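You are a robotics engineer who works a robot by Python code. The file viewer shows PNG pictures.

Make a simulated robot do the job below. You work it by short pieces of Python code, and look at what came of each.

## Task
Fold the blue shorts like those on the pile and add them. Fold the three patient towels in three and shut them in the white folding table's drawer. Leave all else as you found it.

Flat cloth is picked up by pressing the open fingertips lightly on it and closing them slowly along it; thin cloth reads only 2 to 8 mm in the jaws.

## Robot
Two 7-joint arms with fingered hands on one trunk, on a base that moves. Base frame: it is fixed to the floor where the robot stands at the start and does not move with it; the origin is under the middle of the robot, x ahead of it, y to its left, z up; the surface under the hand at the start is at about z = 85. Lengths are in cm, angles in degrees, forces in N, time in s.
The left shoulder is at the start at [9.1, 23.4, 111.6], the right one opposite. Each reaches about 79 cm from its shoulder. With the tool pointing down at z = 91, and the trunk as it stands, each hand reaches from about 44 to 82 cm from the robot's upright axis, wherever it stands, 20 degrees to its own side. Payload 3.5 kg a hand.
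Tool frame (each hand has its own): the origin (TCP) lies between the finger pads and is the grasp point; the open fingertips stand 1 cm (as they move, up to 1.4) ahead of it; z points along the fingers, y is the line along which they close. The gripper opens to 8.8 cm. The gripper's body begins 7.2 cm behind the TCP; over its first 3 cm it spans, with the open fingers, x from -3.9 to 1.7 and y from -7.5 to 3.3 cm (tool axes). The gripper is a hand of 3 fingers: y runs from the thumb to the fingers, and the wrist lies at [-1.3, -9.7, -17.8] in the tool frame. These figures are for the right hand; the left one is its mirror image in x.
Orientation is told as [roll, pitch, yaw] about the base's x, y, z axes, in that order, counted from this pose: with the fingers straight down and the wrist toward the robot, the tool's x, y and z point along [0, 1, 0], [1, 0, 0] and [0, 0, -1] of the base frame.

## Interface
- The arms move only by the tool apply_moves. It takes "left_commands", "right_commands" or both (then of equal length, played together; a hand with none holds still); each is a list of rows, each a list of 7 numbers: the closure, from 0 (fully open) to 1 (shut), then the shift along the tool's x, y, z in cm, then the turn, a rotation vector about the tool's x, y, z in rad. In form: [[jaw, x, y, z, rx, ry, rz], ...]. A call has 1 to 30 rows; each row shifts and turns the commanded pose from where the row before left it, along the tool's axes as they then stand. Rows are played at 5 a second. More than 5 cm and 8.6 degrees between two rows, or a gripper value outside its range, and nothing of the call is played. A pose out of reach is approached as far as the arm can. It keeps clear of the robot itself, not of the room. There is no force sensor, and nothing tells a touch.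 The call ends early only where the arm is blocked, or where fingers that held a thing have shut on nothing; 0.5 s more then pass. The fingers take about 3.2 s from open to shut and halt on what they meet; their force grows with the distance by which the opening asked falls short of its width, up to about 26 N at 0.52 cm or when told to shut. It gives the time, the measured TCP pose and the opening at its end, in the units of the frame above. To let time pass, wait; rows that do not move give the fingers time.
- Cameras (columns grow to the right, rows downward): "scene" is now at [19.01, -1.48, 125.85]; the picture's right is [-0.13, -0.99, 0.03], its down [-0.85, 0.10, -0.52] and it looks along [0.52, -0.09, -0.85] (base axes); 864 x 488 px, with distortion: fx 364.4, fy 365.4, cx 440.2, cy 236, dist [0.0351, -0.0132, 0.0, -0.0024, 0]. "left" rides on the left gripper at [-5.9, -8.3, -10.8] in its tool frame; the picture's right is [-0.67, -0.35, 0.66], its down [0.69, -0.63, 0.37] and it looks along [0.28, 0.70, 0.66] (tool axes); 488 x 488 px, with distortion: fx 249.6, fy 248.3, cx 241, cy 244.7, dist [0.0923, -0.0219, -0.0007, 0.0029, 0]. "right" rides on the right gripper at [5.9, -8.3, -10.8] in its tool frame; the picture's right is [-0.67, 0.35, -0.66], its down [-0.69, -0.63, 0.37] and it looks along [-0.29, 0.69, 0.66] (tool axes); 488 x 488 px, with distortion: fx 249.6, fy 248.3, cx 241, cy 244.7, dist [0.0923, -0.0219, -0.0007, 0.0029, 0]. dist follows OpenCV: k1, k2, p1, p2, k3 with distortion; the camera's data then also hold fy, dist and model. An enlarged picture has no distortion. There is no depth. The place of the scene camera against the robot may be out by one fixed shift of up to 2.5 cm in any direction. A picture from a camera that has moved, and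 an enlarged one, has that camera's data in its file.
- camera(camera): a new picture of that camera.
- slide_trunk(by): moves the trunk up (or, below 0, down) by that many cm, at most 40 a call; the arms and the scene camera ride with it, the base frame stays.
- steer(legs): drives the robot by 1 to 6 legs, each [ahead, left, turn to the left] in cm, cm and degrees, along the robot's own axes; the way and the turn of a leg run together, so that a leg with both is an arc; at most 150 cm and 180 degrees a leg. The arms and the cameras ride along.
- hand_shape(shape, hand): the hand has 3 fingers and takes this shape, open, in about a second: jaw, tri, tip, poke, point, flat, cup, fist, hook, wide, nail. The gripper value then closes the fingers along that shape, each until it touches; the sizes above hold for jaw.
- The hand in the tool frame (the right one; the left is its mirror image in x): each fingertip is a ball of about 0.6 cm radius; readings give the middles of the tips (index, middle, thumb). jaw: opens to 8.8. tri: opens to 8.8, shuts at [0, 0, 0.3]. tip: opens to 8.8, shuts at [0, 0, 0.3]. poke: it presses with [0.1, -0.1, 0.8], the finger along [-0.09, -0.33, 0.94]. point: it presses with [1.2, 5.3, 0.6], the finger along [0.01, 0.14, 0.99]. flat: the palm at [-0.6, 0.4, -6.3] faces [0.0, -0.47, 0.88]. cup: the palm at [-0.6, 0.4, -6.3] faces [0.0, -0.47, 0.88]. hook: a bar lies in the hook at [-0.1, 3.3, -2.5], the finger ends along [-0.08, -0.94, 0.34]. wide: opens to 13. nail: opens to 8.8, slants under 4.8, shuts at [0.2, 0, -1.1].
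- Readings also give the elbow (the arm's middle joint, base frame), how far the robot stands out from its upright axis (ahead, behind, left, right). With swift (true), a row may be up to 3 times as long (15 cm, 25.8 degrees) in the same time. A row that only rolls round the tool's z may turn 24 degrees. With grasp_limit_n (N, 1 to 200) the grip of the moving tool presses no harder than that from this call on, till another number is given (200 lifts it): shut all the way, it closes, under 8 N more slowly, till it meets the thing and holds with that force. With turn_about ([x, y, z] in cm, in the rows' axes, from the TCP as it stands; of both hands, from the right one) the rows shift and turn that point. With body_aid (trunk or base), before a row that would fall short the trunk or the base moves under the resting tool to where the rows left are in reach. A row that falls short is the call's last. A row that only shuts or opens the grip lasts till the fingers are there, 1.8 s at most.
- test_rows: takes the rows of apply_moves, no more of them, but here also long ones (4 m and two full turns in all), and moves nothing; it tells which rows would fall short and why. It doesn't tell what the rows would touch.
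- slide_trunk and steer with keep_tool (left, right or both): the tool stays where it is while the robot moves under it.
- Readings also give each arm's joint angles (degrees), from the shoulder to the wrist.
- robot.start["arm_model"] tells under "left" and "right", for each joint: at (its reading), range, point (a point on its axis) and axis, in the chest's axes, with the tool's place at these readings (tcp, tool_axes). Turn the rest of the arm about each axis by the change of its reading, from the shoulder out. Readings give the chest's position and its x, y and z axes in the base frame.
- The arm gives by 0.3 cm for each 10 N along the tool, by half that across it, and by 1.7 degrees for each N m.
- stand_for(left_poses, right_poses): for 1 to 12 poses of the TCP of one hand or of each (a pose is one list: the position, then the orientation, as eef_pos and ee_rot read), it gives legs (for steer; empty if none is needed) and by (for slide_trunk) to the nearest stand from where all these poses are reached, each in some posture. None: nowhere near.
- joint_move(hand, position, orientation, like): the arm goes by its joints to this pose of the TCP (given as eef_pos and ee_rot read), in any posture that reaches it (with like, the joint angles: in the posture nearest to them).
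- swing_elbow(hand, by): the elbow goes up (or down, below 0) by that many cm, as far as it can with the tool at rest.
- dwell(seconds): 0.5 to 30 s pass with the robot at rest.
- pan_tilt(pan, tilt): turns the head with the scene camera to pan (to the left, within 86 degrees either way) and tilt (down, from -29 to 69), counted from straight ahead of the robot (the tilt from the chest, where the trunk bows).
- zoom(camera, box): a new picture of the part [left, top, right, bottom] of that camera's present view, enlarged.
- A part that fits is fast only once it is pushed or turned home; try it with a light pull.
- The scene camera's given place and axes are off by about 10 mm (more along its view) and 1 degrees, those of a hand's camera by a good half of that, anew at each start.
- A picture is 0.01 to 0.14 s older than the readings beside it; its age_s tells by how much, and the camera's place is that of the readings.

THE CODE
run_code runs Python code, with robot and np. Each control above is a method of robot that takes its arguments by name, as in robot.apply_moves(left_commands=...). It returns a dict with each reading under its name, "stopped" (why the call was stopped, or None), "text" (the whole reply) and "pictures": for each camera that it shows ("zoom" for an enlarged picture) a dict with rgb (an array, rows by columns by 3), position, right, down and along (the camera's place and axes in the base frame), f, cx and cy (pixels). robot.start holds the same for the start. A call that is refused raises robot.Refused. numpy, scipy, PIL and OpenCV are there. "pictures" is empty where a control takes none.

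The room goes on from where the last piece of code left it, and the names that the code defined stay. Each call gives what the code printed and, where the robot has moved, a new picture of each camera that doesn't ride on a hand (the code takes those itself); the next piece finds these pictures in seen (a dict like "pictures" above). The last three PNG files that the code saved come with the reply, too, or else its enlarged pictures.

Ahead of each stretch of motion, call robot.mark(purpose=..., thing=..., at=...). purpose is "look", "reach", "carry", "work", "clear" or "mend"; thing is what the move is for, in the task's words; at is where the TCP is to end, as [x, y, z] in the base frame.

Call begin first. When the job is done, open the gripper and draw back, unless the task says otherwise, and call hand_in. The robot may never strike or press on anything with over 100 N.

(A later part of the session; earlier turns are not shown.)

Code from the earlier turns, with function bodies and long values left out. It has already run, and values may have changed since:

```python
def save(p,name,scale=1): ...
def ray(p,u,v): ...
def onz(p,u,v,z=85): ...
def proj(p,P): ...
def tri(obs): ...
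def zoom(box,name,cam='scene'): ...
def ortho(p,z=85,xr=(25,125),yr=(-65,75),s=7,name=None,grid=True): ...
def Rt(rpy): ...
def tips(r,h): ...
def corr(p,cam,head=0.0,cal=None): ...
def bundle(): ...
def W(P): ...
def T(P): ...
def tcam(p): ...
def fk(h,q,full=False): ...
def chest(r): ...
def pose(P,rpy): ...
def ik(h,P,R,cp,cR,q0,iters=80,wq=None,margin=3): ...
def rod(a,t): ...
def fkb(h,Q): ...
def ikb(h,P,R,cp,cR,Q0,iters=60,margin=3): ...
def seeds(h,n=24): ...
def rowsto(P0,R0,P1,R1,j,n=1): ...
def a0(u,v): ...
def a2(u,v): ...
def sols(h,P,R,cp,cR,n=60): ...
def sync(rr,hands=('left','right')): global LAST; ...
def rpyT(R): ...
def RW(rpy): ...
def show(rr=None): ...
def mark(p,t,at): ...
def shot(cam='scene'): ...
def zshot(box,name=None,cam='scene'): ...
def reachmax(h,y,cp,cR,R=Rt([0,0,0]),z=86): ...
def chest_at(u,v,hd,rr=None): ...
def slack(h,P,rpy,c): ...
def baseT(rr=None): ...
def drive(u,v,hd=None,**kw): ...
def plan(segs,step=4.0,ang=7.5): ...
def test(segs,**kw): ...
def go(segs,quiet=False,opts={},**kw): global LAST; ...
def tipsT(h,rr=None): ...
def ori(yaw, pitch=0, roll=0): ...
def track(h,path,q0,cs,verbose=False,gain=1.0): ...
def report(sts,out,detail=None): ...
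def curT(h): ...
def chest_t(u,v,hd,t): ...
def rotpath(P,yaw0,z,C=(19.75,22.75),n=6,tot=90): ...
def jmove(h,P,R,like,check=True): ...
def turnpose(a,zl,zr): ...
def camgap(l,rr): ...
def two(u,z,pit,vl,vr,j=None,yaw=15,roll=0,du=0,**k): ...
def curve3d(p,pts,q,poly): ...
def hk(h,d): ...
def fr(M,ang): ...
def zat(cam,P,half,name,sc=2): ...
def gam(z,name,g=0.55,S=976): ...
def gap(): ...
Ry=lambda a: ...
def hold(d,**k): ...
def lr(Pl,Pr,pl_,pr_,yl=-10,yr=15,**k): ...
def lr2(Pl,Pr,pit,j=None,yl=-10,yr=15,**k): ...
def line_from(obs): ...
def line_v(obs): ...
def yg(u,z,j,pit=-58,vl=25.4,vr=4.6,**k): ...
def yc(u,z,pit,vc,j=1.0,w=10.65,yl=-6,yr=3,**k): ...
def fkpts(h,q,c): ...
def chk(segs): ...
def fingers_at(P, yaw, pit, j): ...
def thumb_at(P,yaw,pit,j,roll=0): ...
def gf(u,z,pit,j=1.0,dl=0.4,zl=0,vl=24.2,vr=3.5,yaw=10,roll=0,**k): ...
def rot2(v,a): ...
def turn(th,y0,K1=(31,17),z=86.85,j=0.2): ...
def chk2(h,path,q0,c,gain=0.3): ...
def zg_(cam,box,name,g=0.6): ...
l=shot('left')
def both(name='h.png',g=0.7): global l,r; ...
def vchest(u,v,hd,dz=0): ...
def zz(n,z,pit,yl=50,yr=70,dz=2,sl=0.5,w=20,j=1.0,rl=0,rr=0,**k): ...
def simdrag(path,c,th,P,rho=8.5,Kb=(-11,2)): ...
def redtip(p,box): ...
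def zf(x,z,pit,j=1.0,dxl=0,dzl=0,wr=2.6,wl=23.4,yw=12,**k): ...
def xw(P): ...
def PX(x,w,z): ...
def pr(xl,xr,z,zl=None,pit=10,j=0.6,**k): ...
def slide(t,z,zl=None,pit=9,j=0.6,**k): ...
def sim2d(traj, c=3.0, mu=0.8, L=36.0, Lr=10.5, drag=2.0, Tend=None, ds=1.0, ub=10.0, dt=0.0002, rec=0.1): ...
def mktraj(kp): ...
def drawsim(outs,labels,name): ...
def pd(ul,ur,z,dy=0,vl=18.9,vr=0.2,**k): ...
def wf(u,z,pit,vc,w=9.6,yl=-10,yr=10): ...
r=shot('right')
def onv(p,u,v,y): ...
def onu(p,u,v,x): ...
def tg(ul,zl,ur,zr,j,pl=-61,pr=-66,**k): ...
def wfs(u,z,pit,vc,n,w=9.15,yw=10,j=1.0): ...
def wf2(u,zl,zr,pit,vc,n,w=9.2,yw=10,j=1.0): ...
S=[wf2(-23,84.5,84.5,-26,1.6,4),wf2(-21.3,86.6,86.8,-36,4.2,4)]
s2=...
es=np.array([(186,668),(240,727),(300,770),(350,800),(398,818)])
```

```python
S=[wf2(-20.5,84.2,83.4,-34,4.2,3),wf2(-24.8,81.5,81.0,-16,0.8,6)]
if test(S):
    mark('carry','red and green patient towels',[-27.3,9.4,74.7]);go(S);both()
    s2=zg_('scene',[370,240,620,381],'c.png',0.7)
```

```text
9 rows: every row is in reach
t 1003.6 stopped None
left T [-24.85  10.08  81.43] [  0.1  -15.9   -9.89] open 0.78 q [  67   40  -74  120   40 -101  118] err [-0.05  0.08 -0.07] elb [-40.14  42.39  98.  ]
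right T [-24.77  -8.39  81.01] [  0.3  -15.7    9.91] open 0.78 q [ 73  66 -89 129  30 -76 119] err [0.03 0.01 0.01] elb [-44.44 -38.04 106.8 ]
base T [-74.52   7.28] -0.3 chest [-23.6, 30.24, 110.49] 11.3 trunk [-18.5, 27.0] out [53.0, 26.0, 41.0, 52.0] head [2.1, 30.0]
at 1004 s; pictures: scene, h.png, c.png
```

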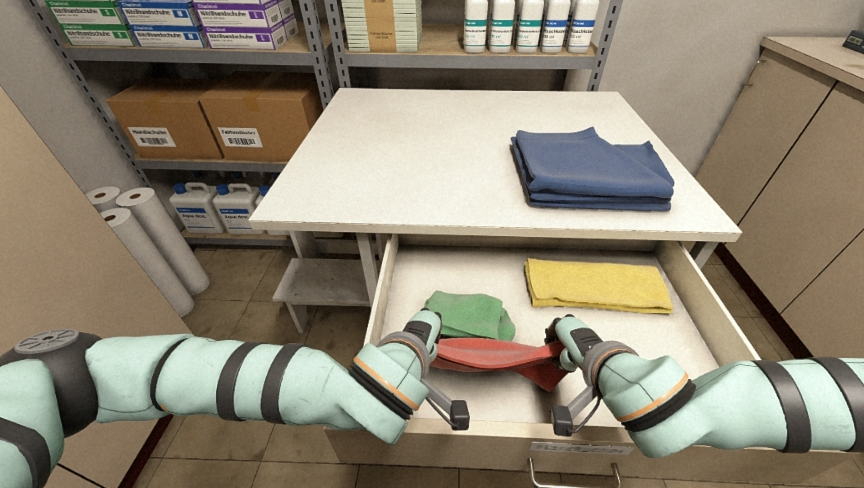

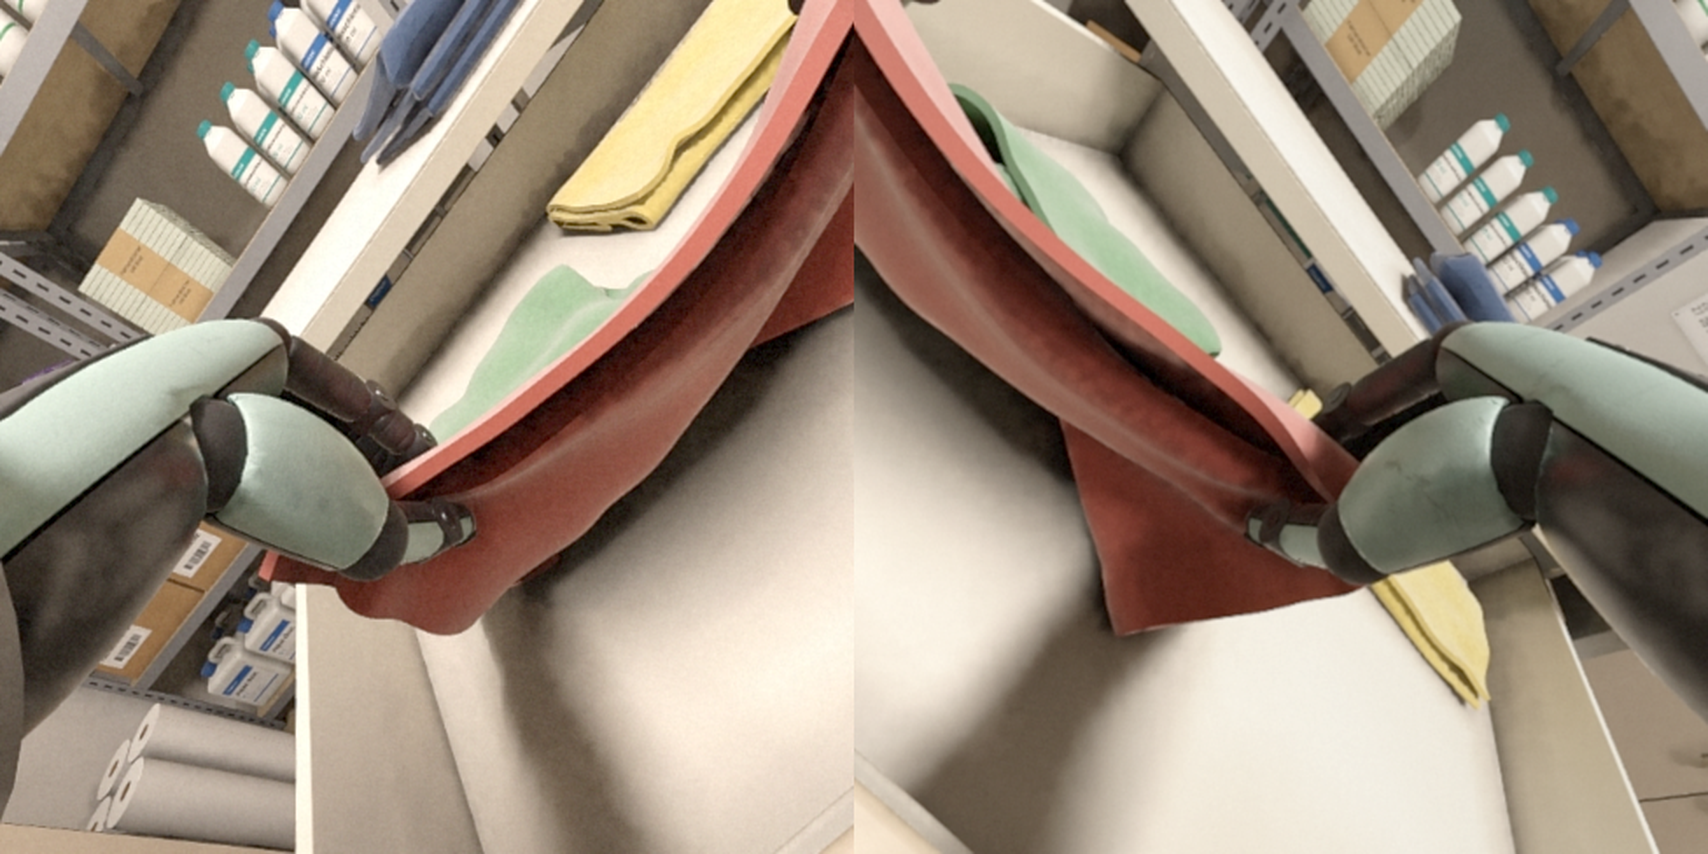

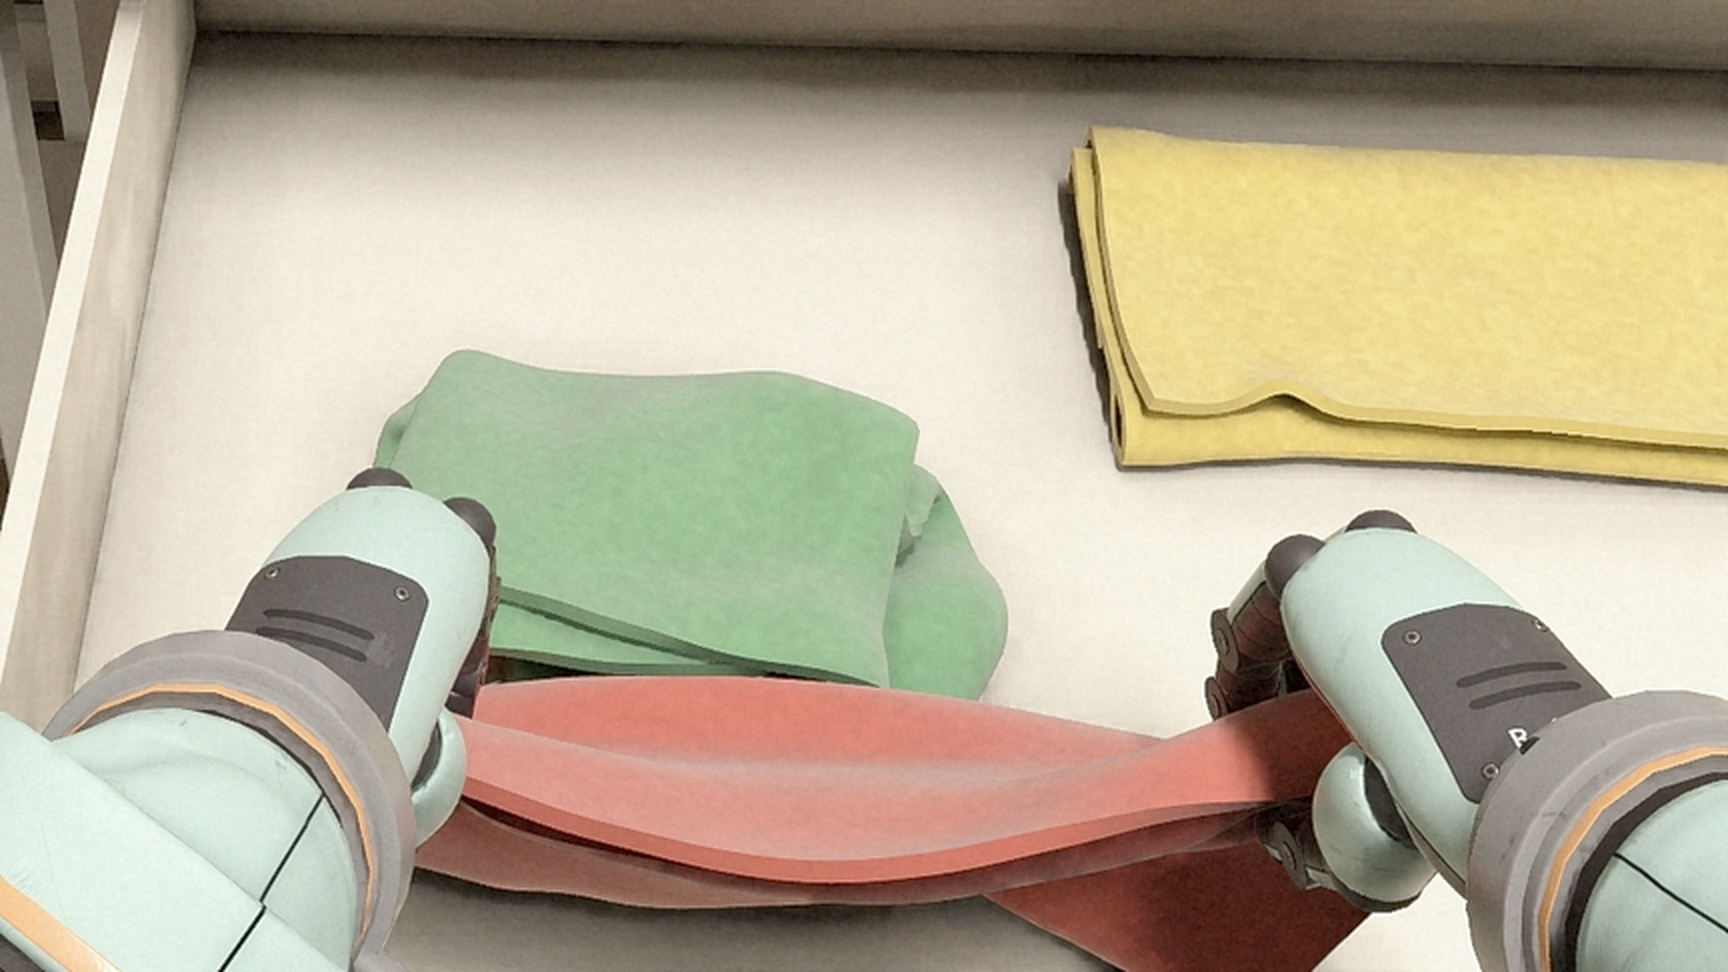

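```python
S=[dict(l=([-24.6,10,81.7],ori(-10,-16),1.0),r=([-23.8,-8.1,84.8],ori(27,-28),1.0),n=5)]
if test(S):
    mark('mend','red patient towel',[-23.8,-8.1,84.8]);go(S);both()
    s2=zg_('scene',[390,270,640,411],'c.png',0.7)
```

```text
5 rows: every row is in reach
t 1005.1 stopped None
left T [-24.66  10.01  81.68] [  0.1  -15.9   -9.89] open 0.78 q [  67   40  -74  120   41 -101  118] err [-0.06  0.01 -0.02] elb [-40.05  42.41  98.2 ]
right T [-23.84  -8.12  84.75] [  0.2  -27.7   26.71] open 0.74 q [ 72  74 -89 129   3 -51 113] err [-0.04 -0.02 -0.05] elb [-47.64 -40.9  109.  ]
base T [-74.52   7.28] -0.3 chest [-23.67, 30.21, 110.58] 11.2 trunk [-18.5, 27.0] out [54.0, 26.0, 41.0, 55.0] head [2.1, 30.0]
at 1006 s; pictures: scene, h.png, c.png
```

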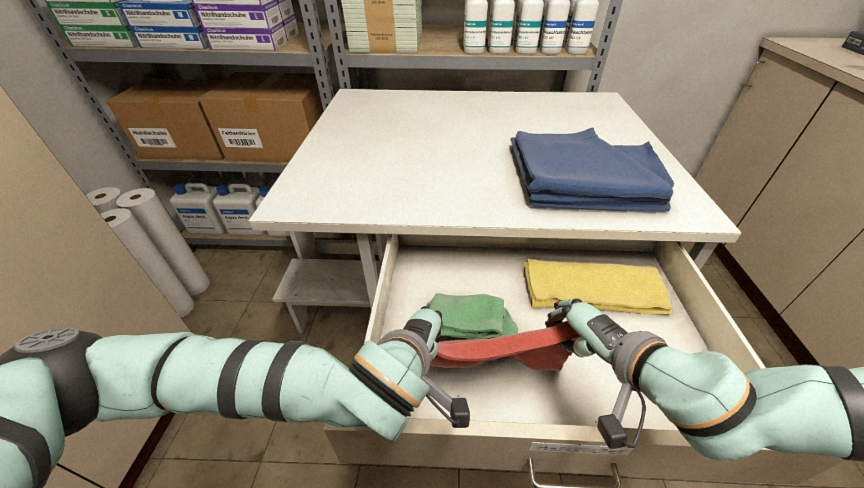

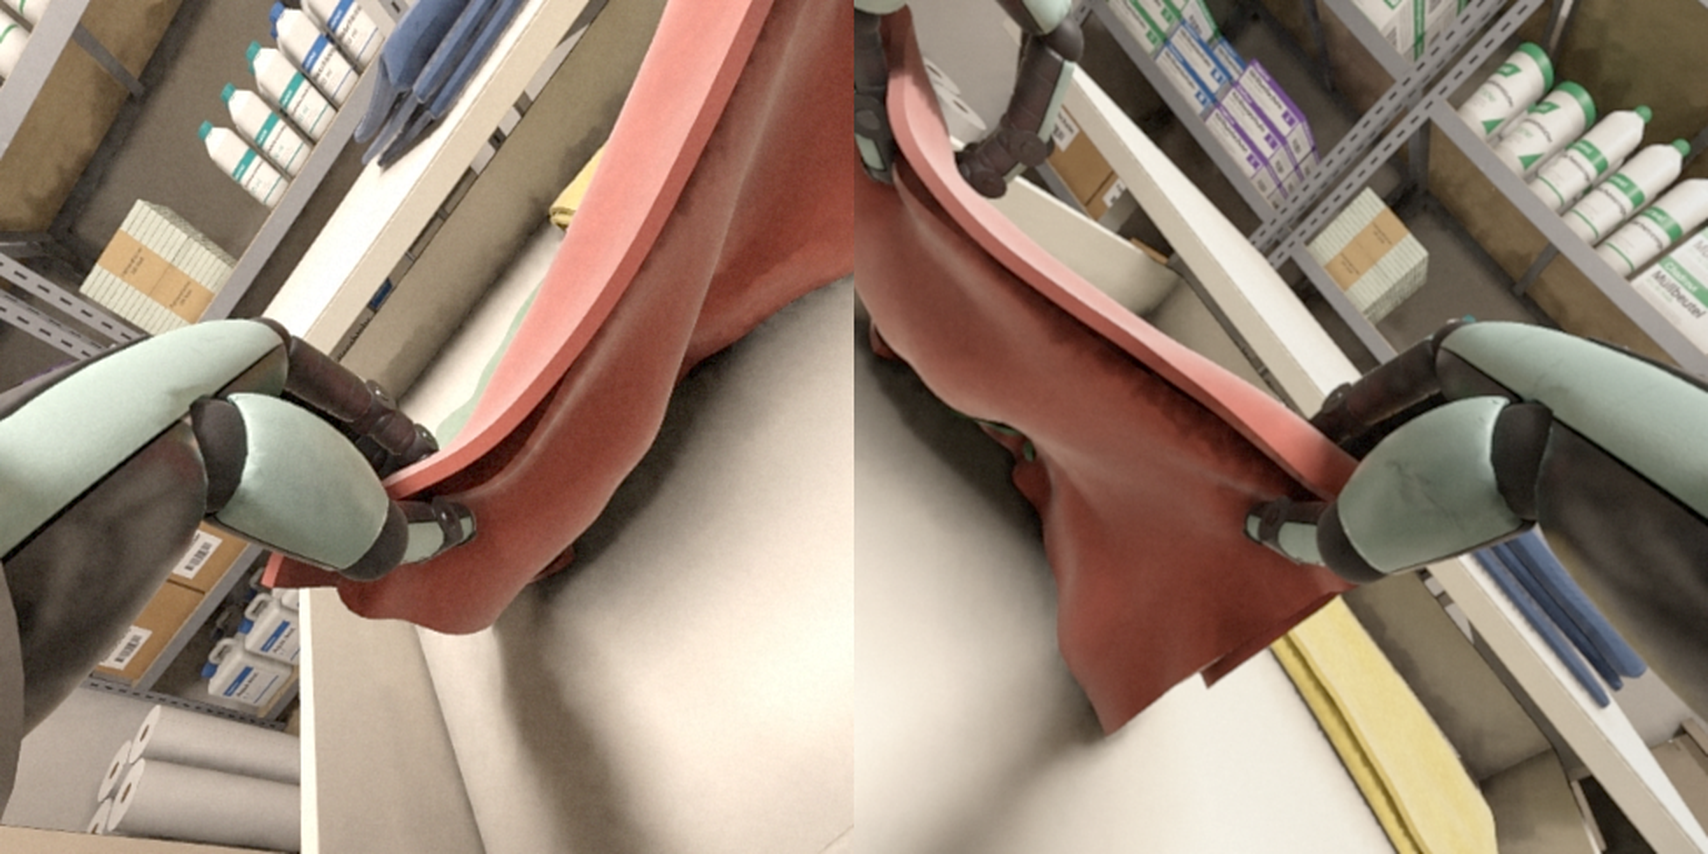

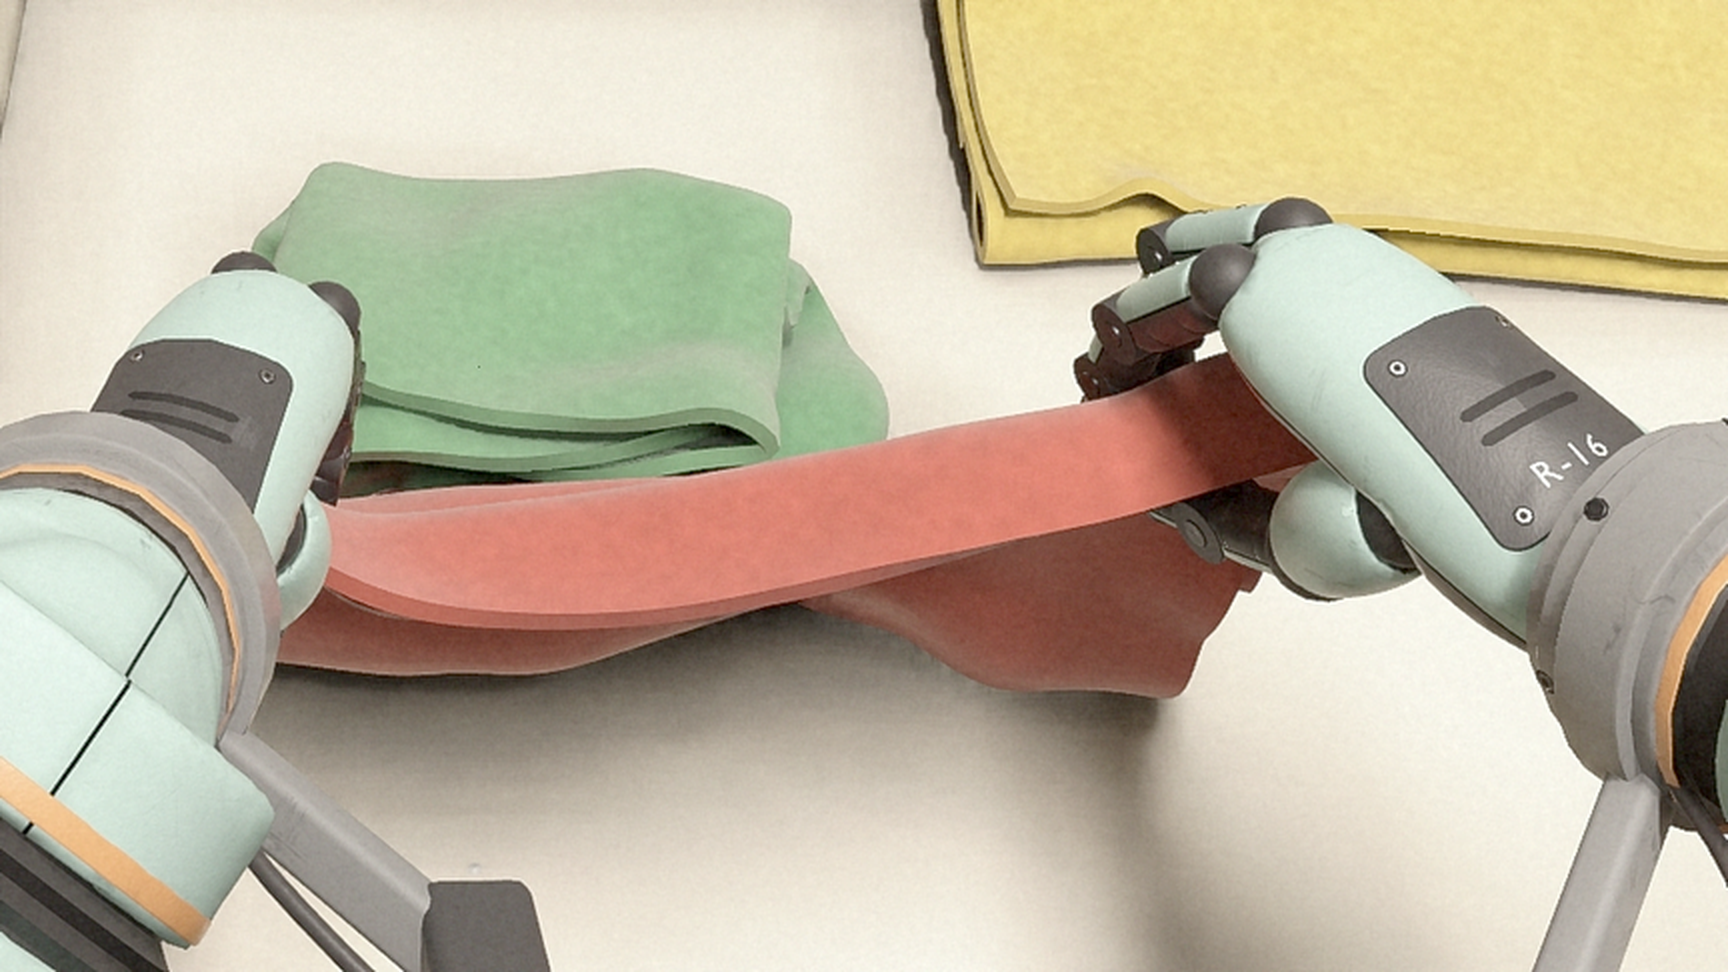

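```python
print('R corner',tri([(r,(1108-854)/1.75,735/1.75),(s2,1182/2,695/2)]))
print('fold2 R',tri([(r,(1208-854)/1.75,688/1.75),(s2,1252/2,592/2)]))
es=np.array([(805,605),(870,628),(930,655),(985,686),(1050,692),(1120,692),(1182,695)])
for q in [(1085,695),(1060,645),(1058,590),(1045,530)]:
    best=min(((tri([(r,(q[0]-854)/1.75,q[1]/1.75),(s2,x/2,np.interp(x,*es.T)/2)]),x) for x in range(805,1182,3)),key=lambda t:t[0][1][0])
    print(q,best[0][0].round(1),best[0][1][0].round(2))
print('side',tri([(r,(1160-854)/1.75,693/1.75),(s2,1203/2,643/2)]))
a=zg_('right',[70,250,270,450],'a.png',0.55)
```

```text
R corner (array([-22.97, -11.03,  73.  ]), [np.float64(0.038172643957971104), np.float64(0.038172643957974296)])
fold2 R (array([-23.13, -11.59,  78.03]), [np.float64(0.07838995197277449), np.float64(0.07838995197278564)])
(1085, 695) [-22.7  -9.3  72.7] 0.01
(1060, 645) [-23.1  -7.1  73.2] 0.01
(1058, 590) [-24.7  -5.6  76.3] 0.01
(1045, 530) [-21.9  -2.6  74.4] 0.0
side (array([-23.58, -10.71,  76.56]), [np.float64(0.07205520033614796), np.float64(0.07205520033614964)])
at 1006 s; pictures: a.png
```

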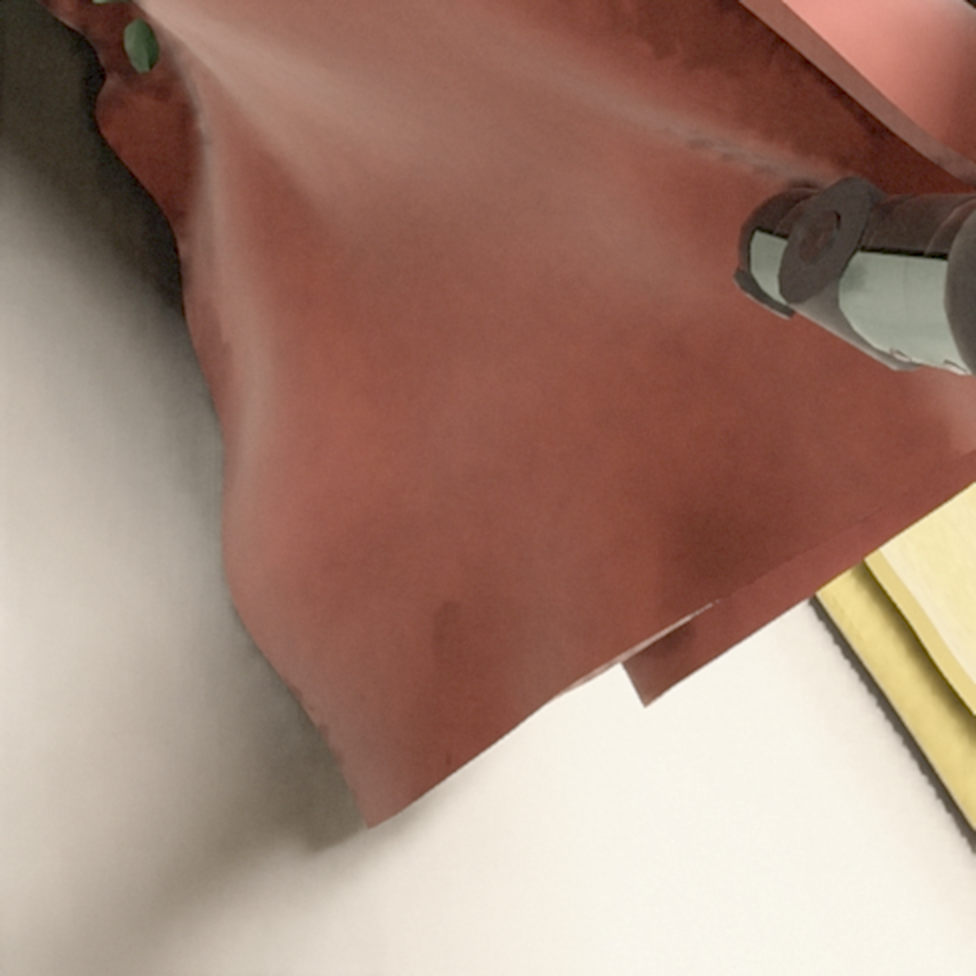

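```python
S=[dict(l=([-24.6,10,81.5],ori(-10,-16),1.0),r=([-23.8,-8.2,83.9],ori(27,-28),1.0),n=2),
   dict(l=([-24.9,10.4,81.0],ori(-10,-14),1.0),r=([-26.4,-7.9,82.3],ori(27,-26),1.0),n=4)]
if test(S):
    mark('carry','red and green patient towels',[-27.3,-8,74.7]);go(S);both()
    s2=zg_('scene',[390,270,640,411],'c.png',0.7)
```

```text
6 rows: every row is in reach
t 1007.3 stopped None
left T [-24.9   10.49  80.91] [  0.2  -14.    -9.99] open 0.78 q [  67   40  -74  119   42 -100  116] err [ 0.    0.09 -0.09] elb [-40.23  42.67  98.1 ]
right T [-26.42  -7.89  82.29] [  0.4  -25.9   26.81] open 0.74 q [ 69  74 -91 131   0 -55 115] err [-0.02  0.01 -0.01] elb [-47.83 -40.96 107.6 ]
base T [-74.52   7.28] -0.3 chest [-23.62, 30.23, 110.51] 11.2 trunk [-18.5, 27.0] out [53.0, 26.0, 41.0, 55.0] head [2.1, 30.0]
at 1008 s; pictures: scene, h.png, c.png
```

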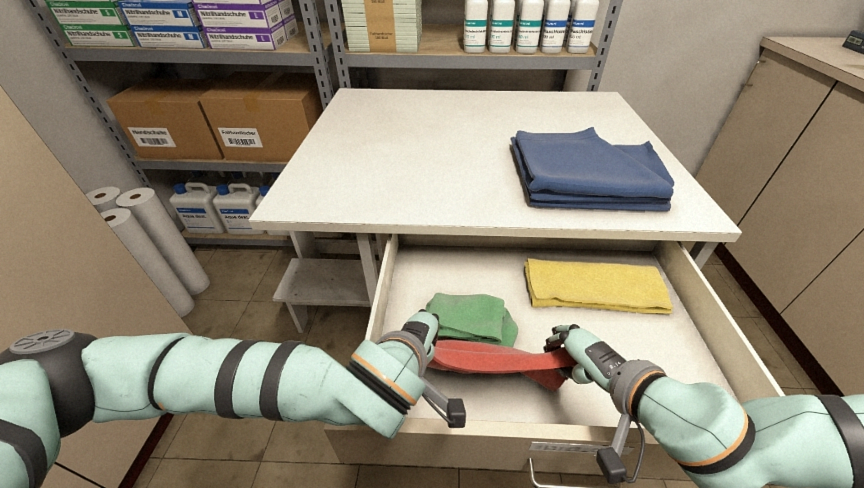

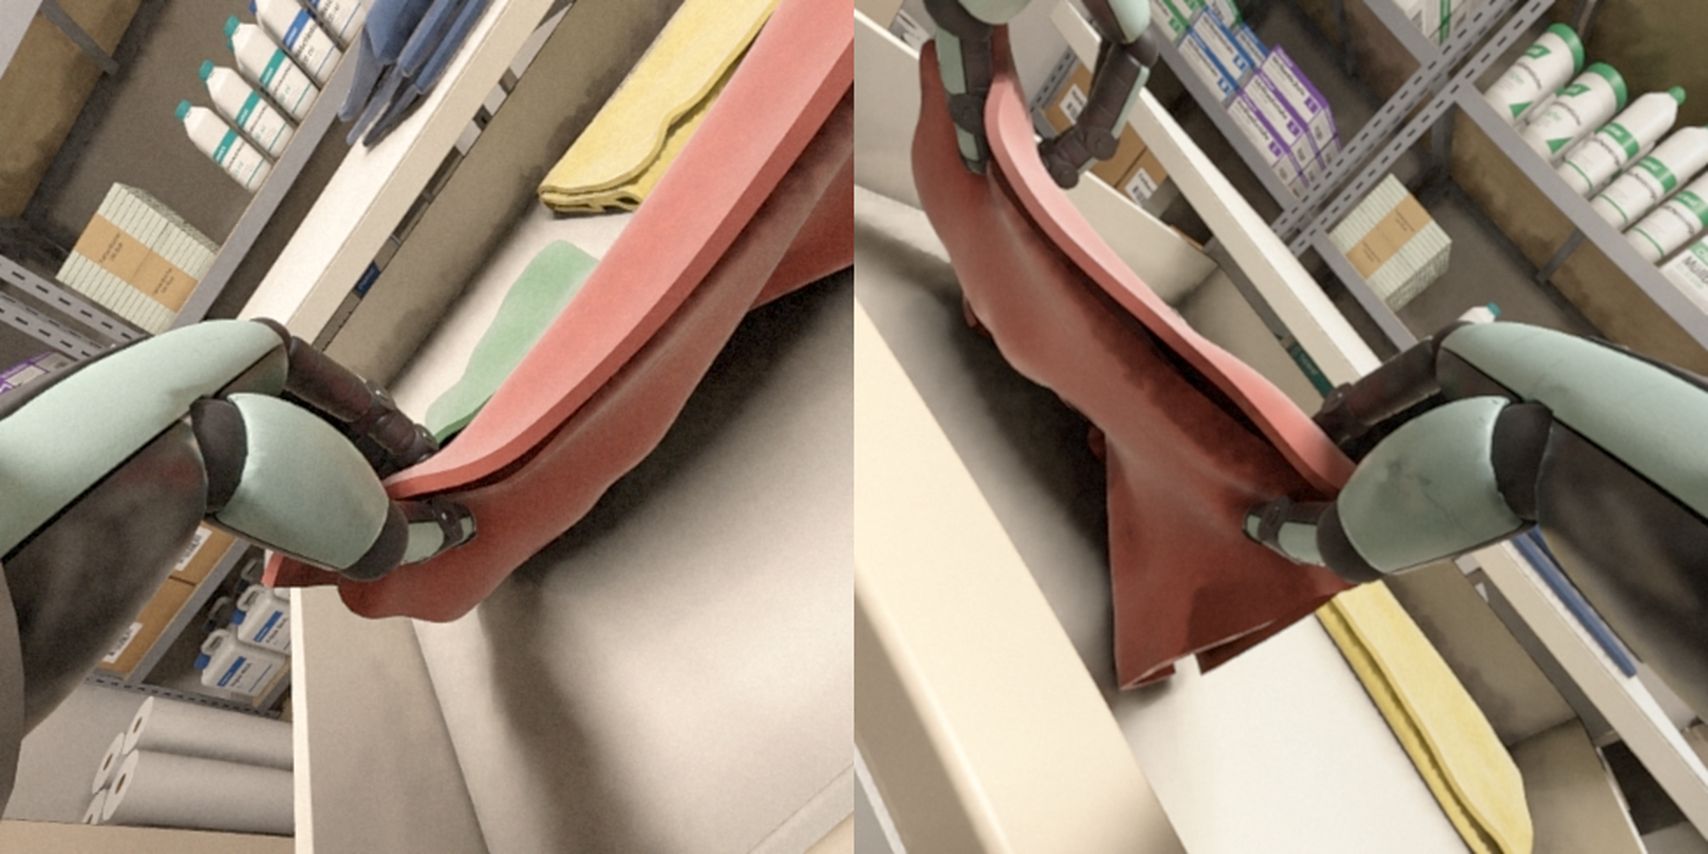

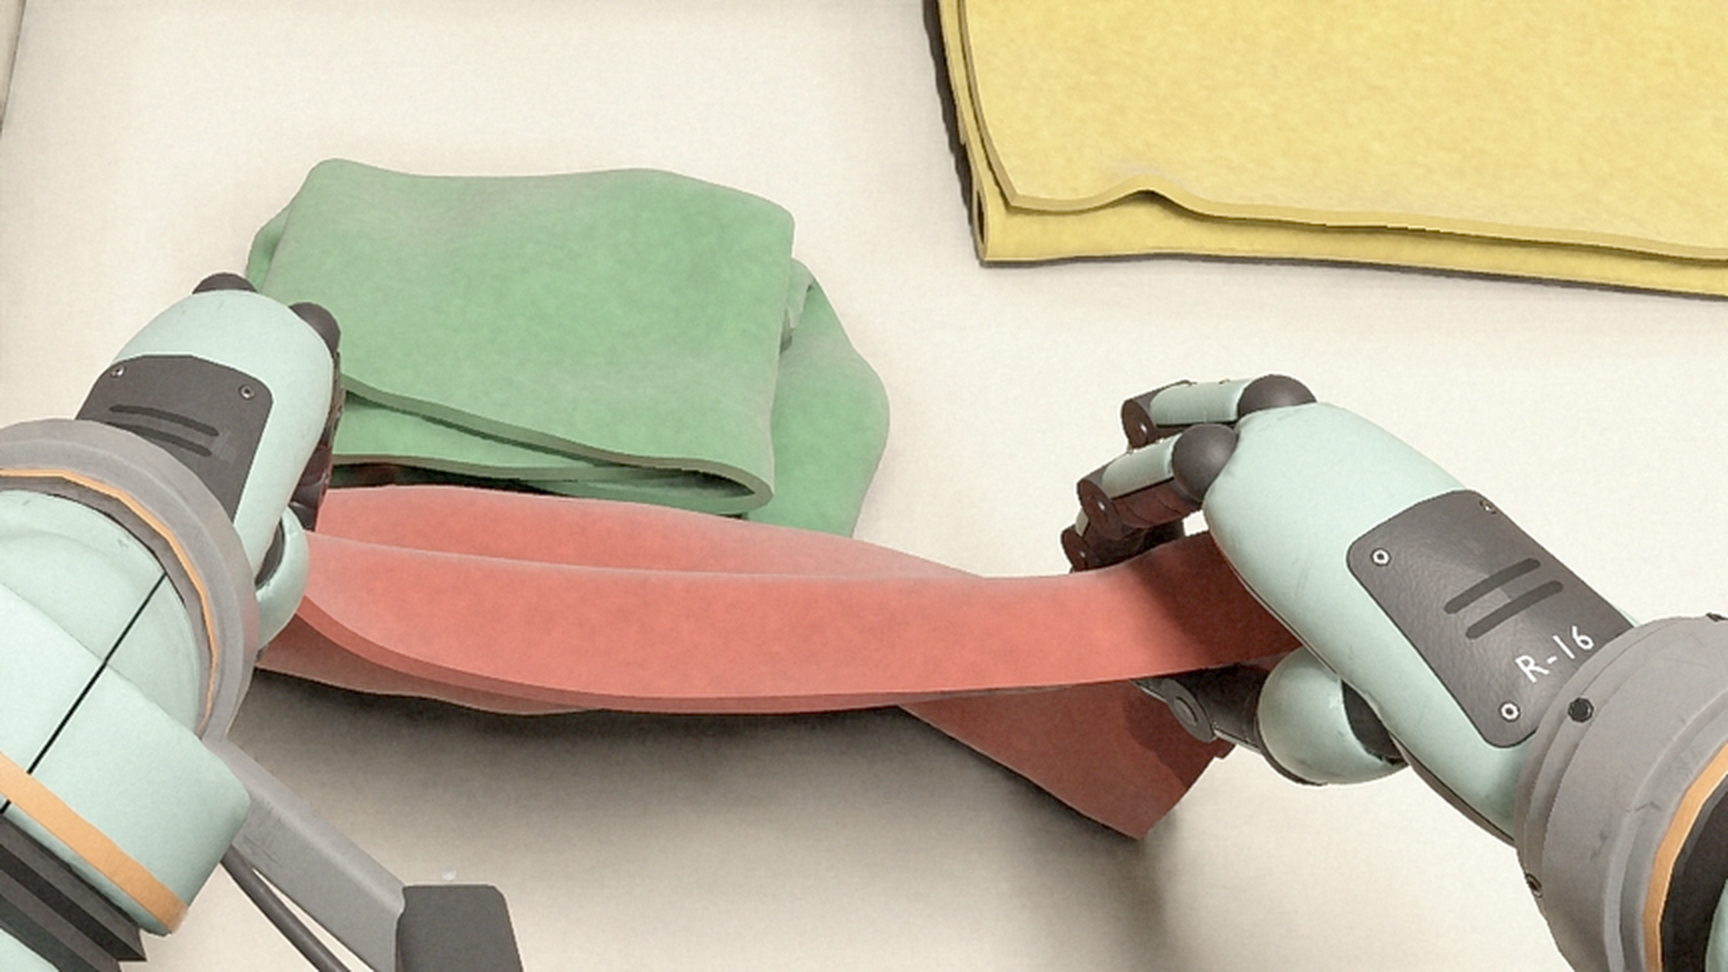

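```python
S=[dict(l=([-26.4,8.4,78.2],ori(-12,-2),1.0),r=([-27.4,-10,78.6],ori(20,-3),1.0),n=6)]
if test(S+[wf2(-27.3,74.7,74.7,10,-2,4,yw=13)]):
    go(S);both()
    s2=zg_('scene',[390,270,640,411],'c.png',0.7)
```

```text
10 rows: every row is in reach
t 1009.3 stopped None
left T [-26.42   8.48  78.13] [  0.2   -2.1  -12.19] open 0.71 q [ 69  36 -75 113  54 -97 112] err [-0.02  0.08 -0.07] elb [-39.12  40.4   98.3 ]
right T [-27.37  -9.95  78.58] [ 0.4  -3.1  19.71] open 0.74 q [ 82  70 -98 126  38 -57 103] err [ 0.03  0.05 -0.02] elb [-44.67 -38.64 110.4 ]
base T [-74.52   7.28] -0.3 chest [-23.58, 30.23, 110.51] 11.3 trunk [-18.5, 27.0] out [52.0, 26.0, 39.0, 53.0] head [2.1, 30.0]
at 1009 s; pictures: scene, h.png, c.png
```

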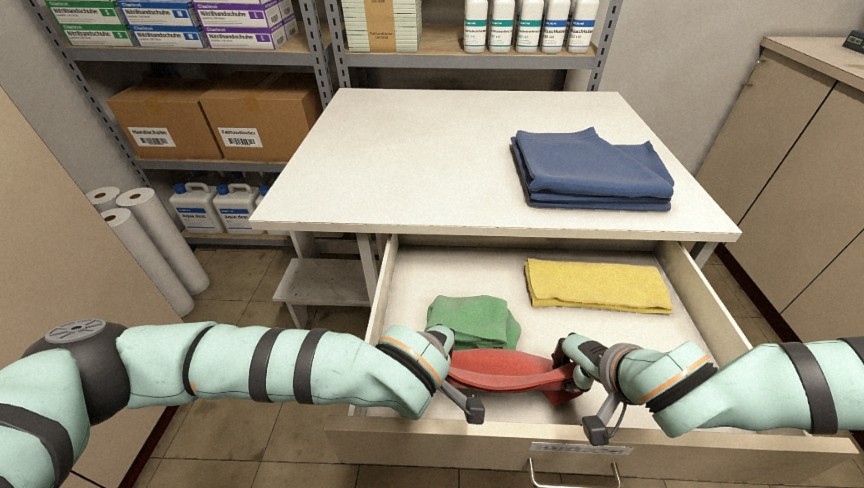

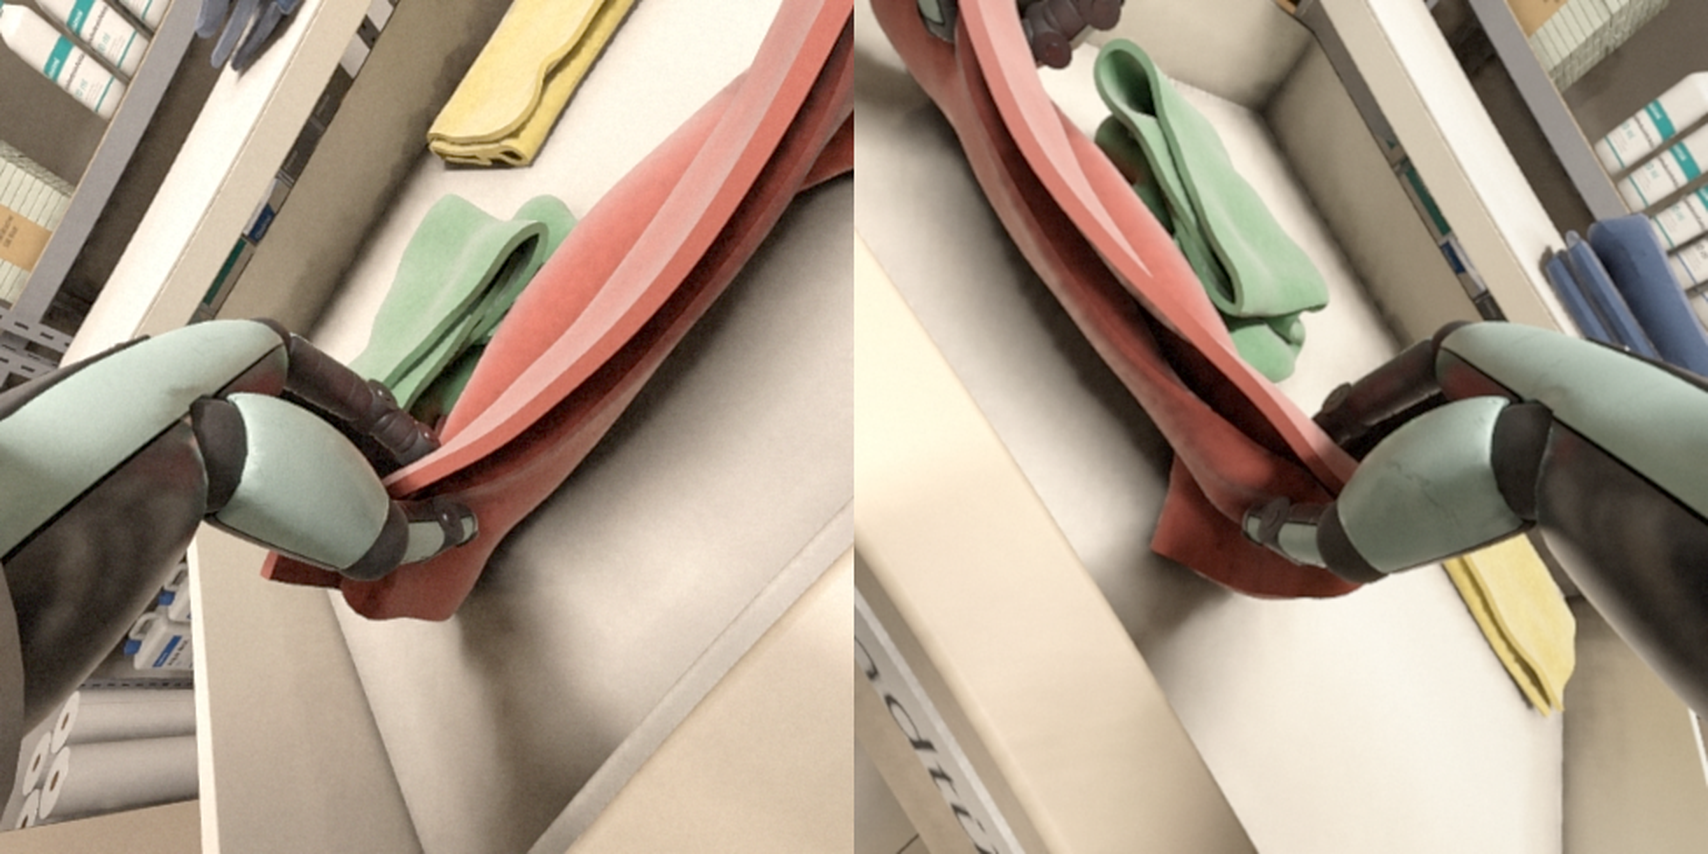

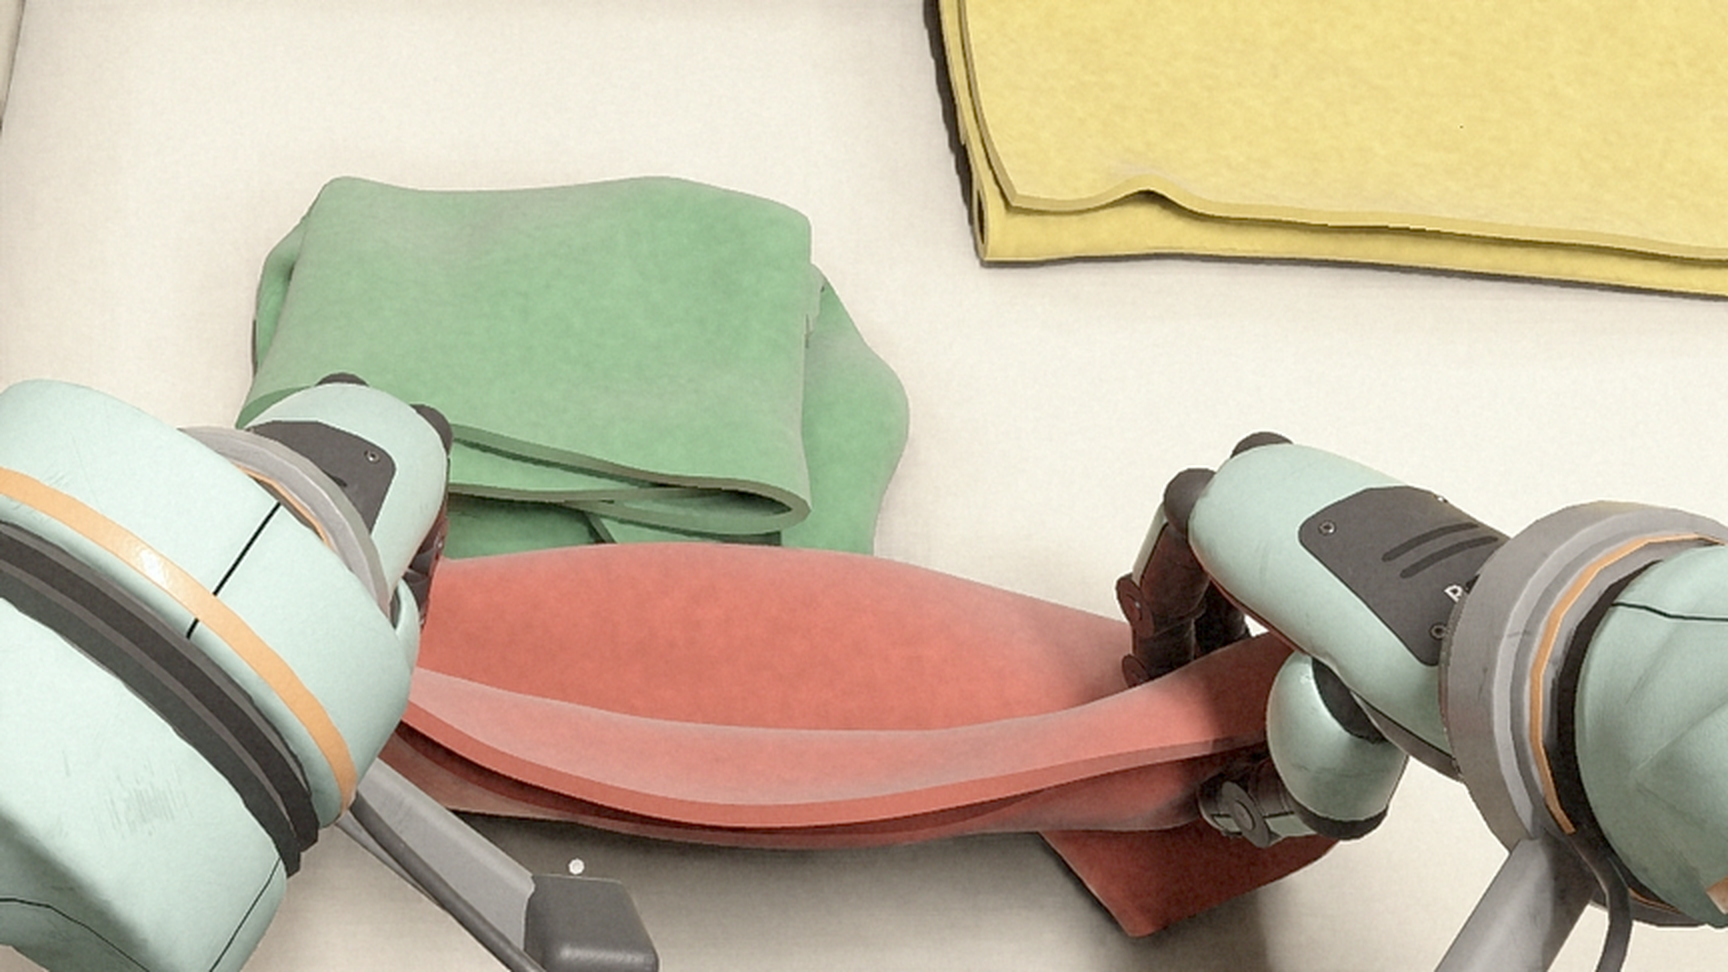

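```python
S=[dict(l=([-25.8,7.6,78.9],ori(-4,-6),1.0),r=([-23.8,-9.9,83.8],ori(26,-20),1.0),n=4),
   dict(l=([-25,6.3,79.5],ori(8,-9),1.0),r=([-16.8,-9.2,85.0],ori(36,-32),1.0),n=6)]
print([round(camgap(s['l'],s['r']),1) for s in S],[round(np.linalg.norm(np.array(s['l'][0])-s['r'][0]),1) for s in S]);chk(S)
if test(S):
    mark('mend','red patient towel',[-16.8,-9.2,85]);go(S);both()
    s2=zg_('scene',[390,250,640,391],'c.png',0.7)
```

```text
[np.float64(12.1), np.float64(11.4)] [np.float64(18.3), np.float64(18.4)]
l [-26.4   8.4  78.2] e0.0 m32 elb [-39.  40.  98.] wr [-36.  12.  96.]
l [-25.8   7.6  78.9] e0.0 m32 elb [-39.  38.  97.] wr [-37.  10.  96.]
l [-25.    6.3  79.5] e0.0 m34 elb [-39.  35.  95.] wr [-37.   6.  96.]
r [-27.4 -10.   78.6] e0.0 m18 elb [-44. -39. 110.] wr [-37. -15.  96.]
r [-23.8  -9.9  83.8] e0.0 m16 elb [-47. -41. 110.] wr [-37. -18.  97.]
r [-16.8  -9.2  85. ] e0.0 m22 elb [-47. -41. 107.] wr [-30. -21.  95.]
10 rows: every row is in reach
t 1011.9 stopped None
left T [-25.     6.34  79.37] [-0.2  -8.8   7.81] open 0.65 q [  68   24  -72  106   57 -123  137] err [-0.    0.04 -0.13] elb [-39.18  34.74  95.4 ]
right T [-16.8   -9.2   84.86] [  0.4  -31.9   35.71] open 0.71 q [ 68  72 -80 111 -13 -22 108] err [ 0.   -0.   -0.14] elb [-47.35 -40.49 107.2 ]
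base T [-74.52   7.28] -0.3 chest [-23.61, 30.2, 110.51] 11.3 trunk [-18.5, 27.0] out [60.0, 26.0, 33.0, 55.0] head [2.1, 30.0]
at 1013 s; pictures: scene, h.png, c.png
```

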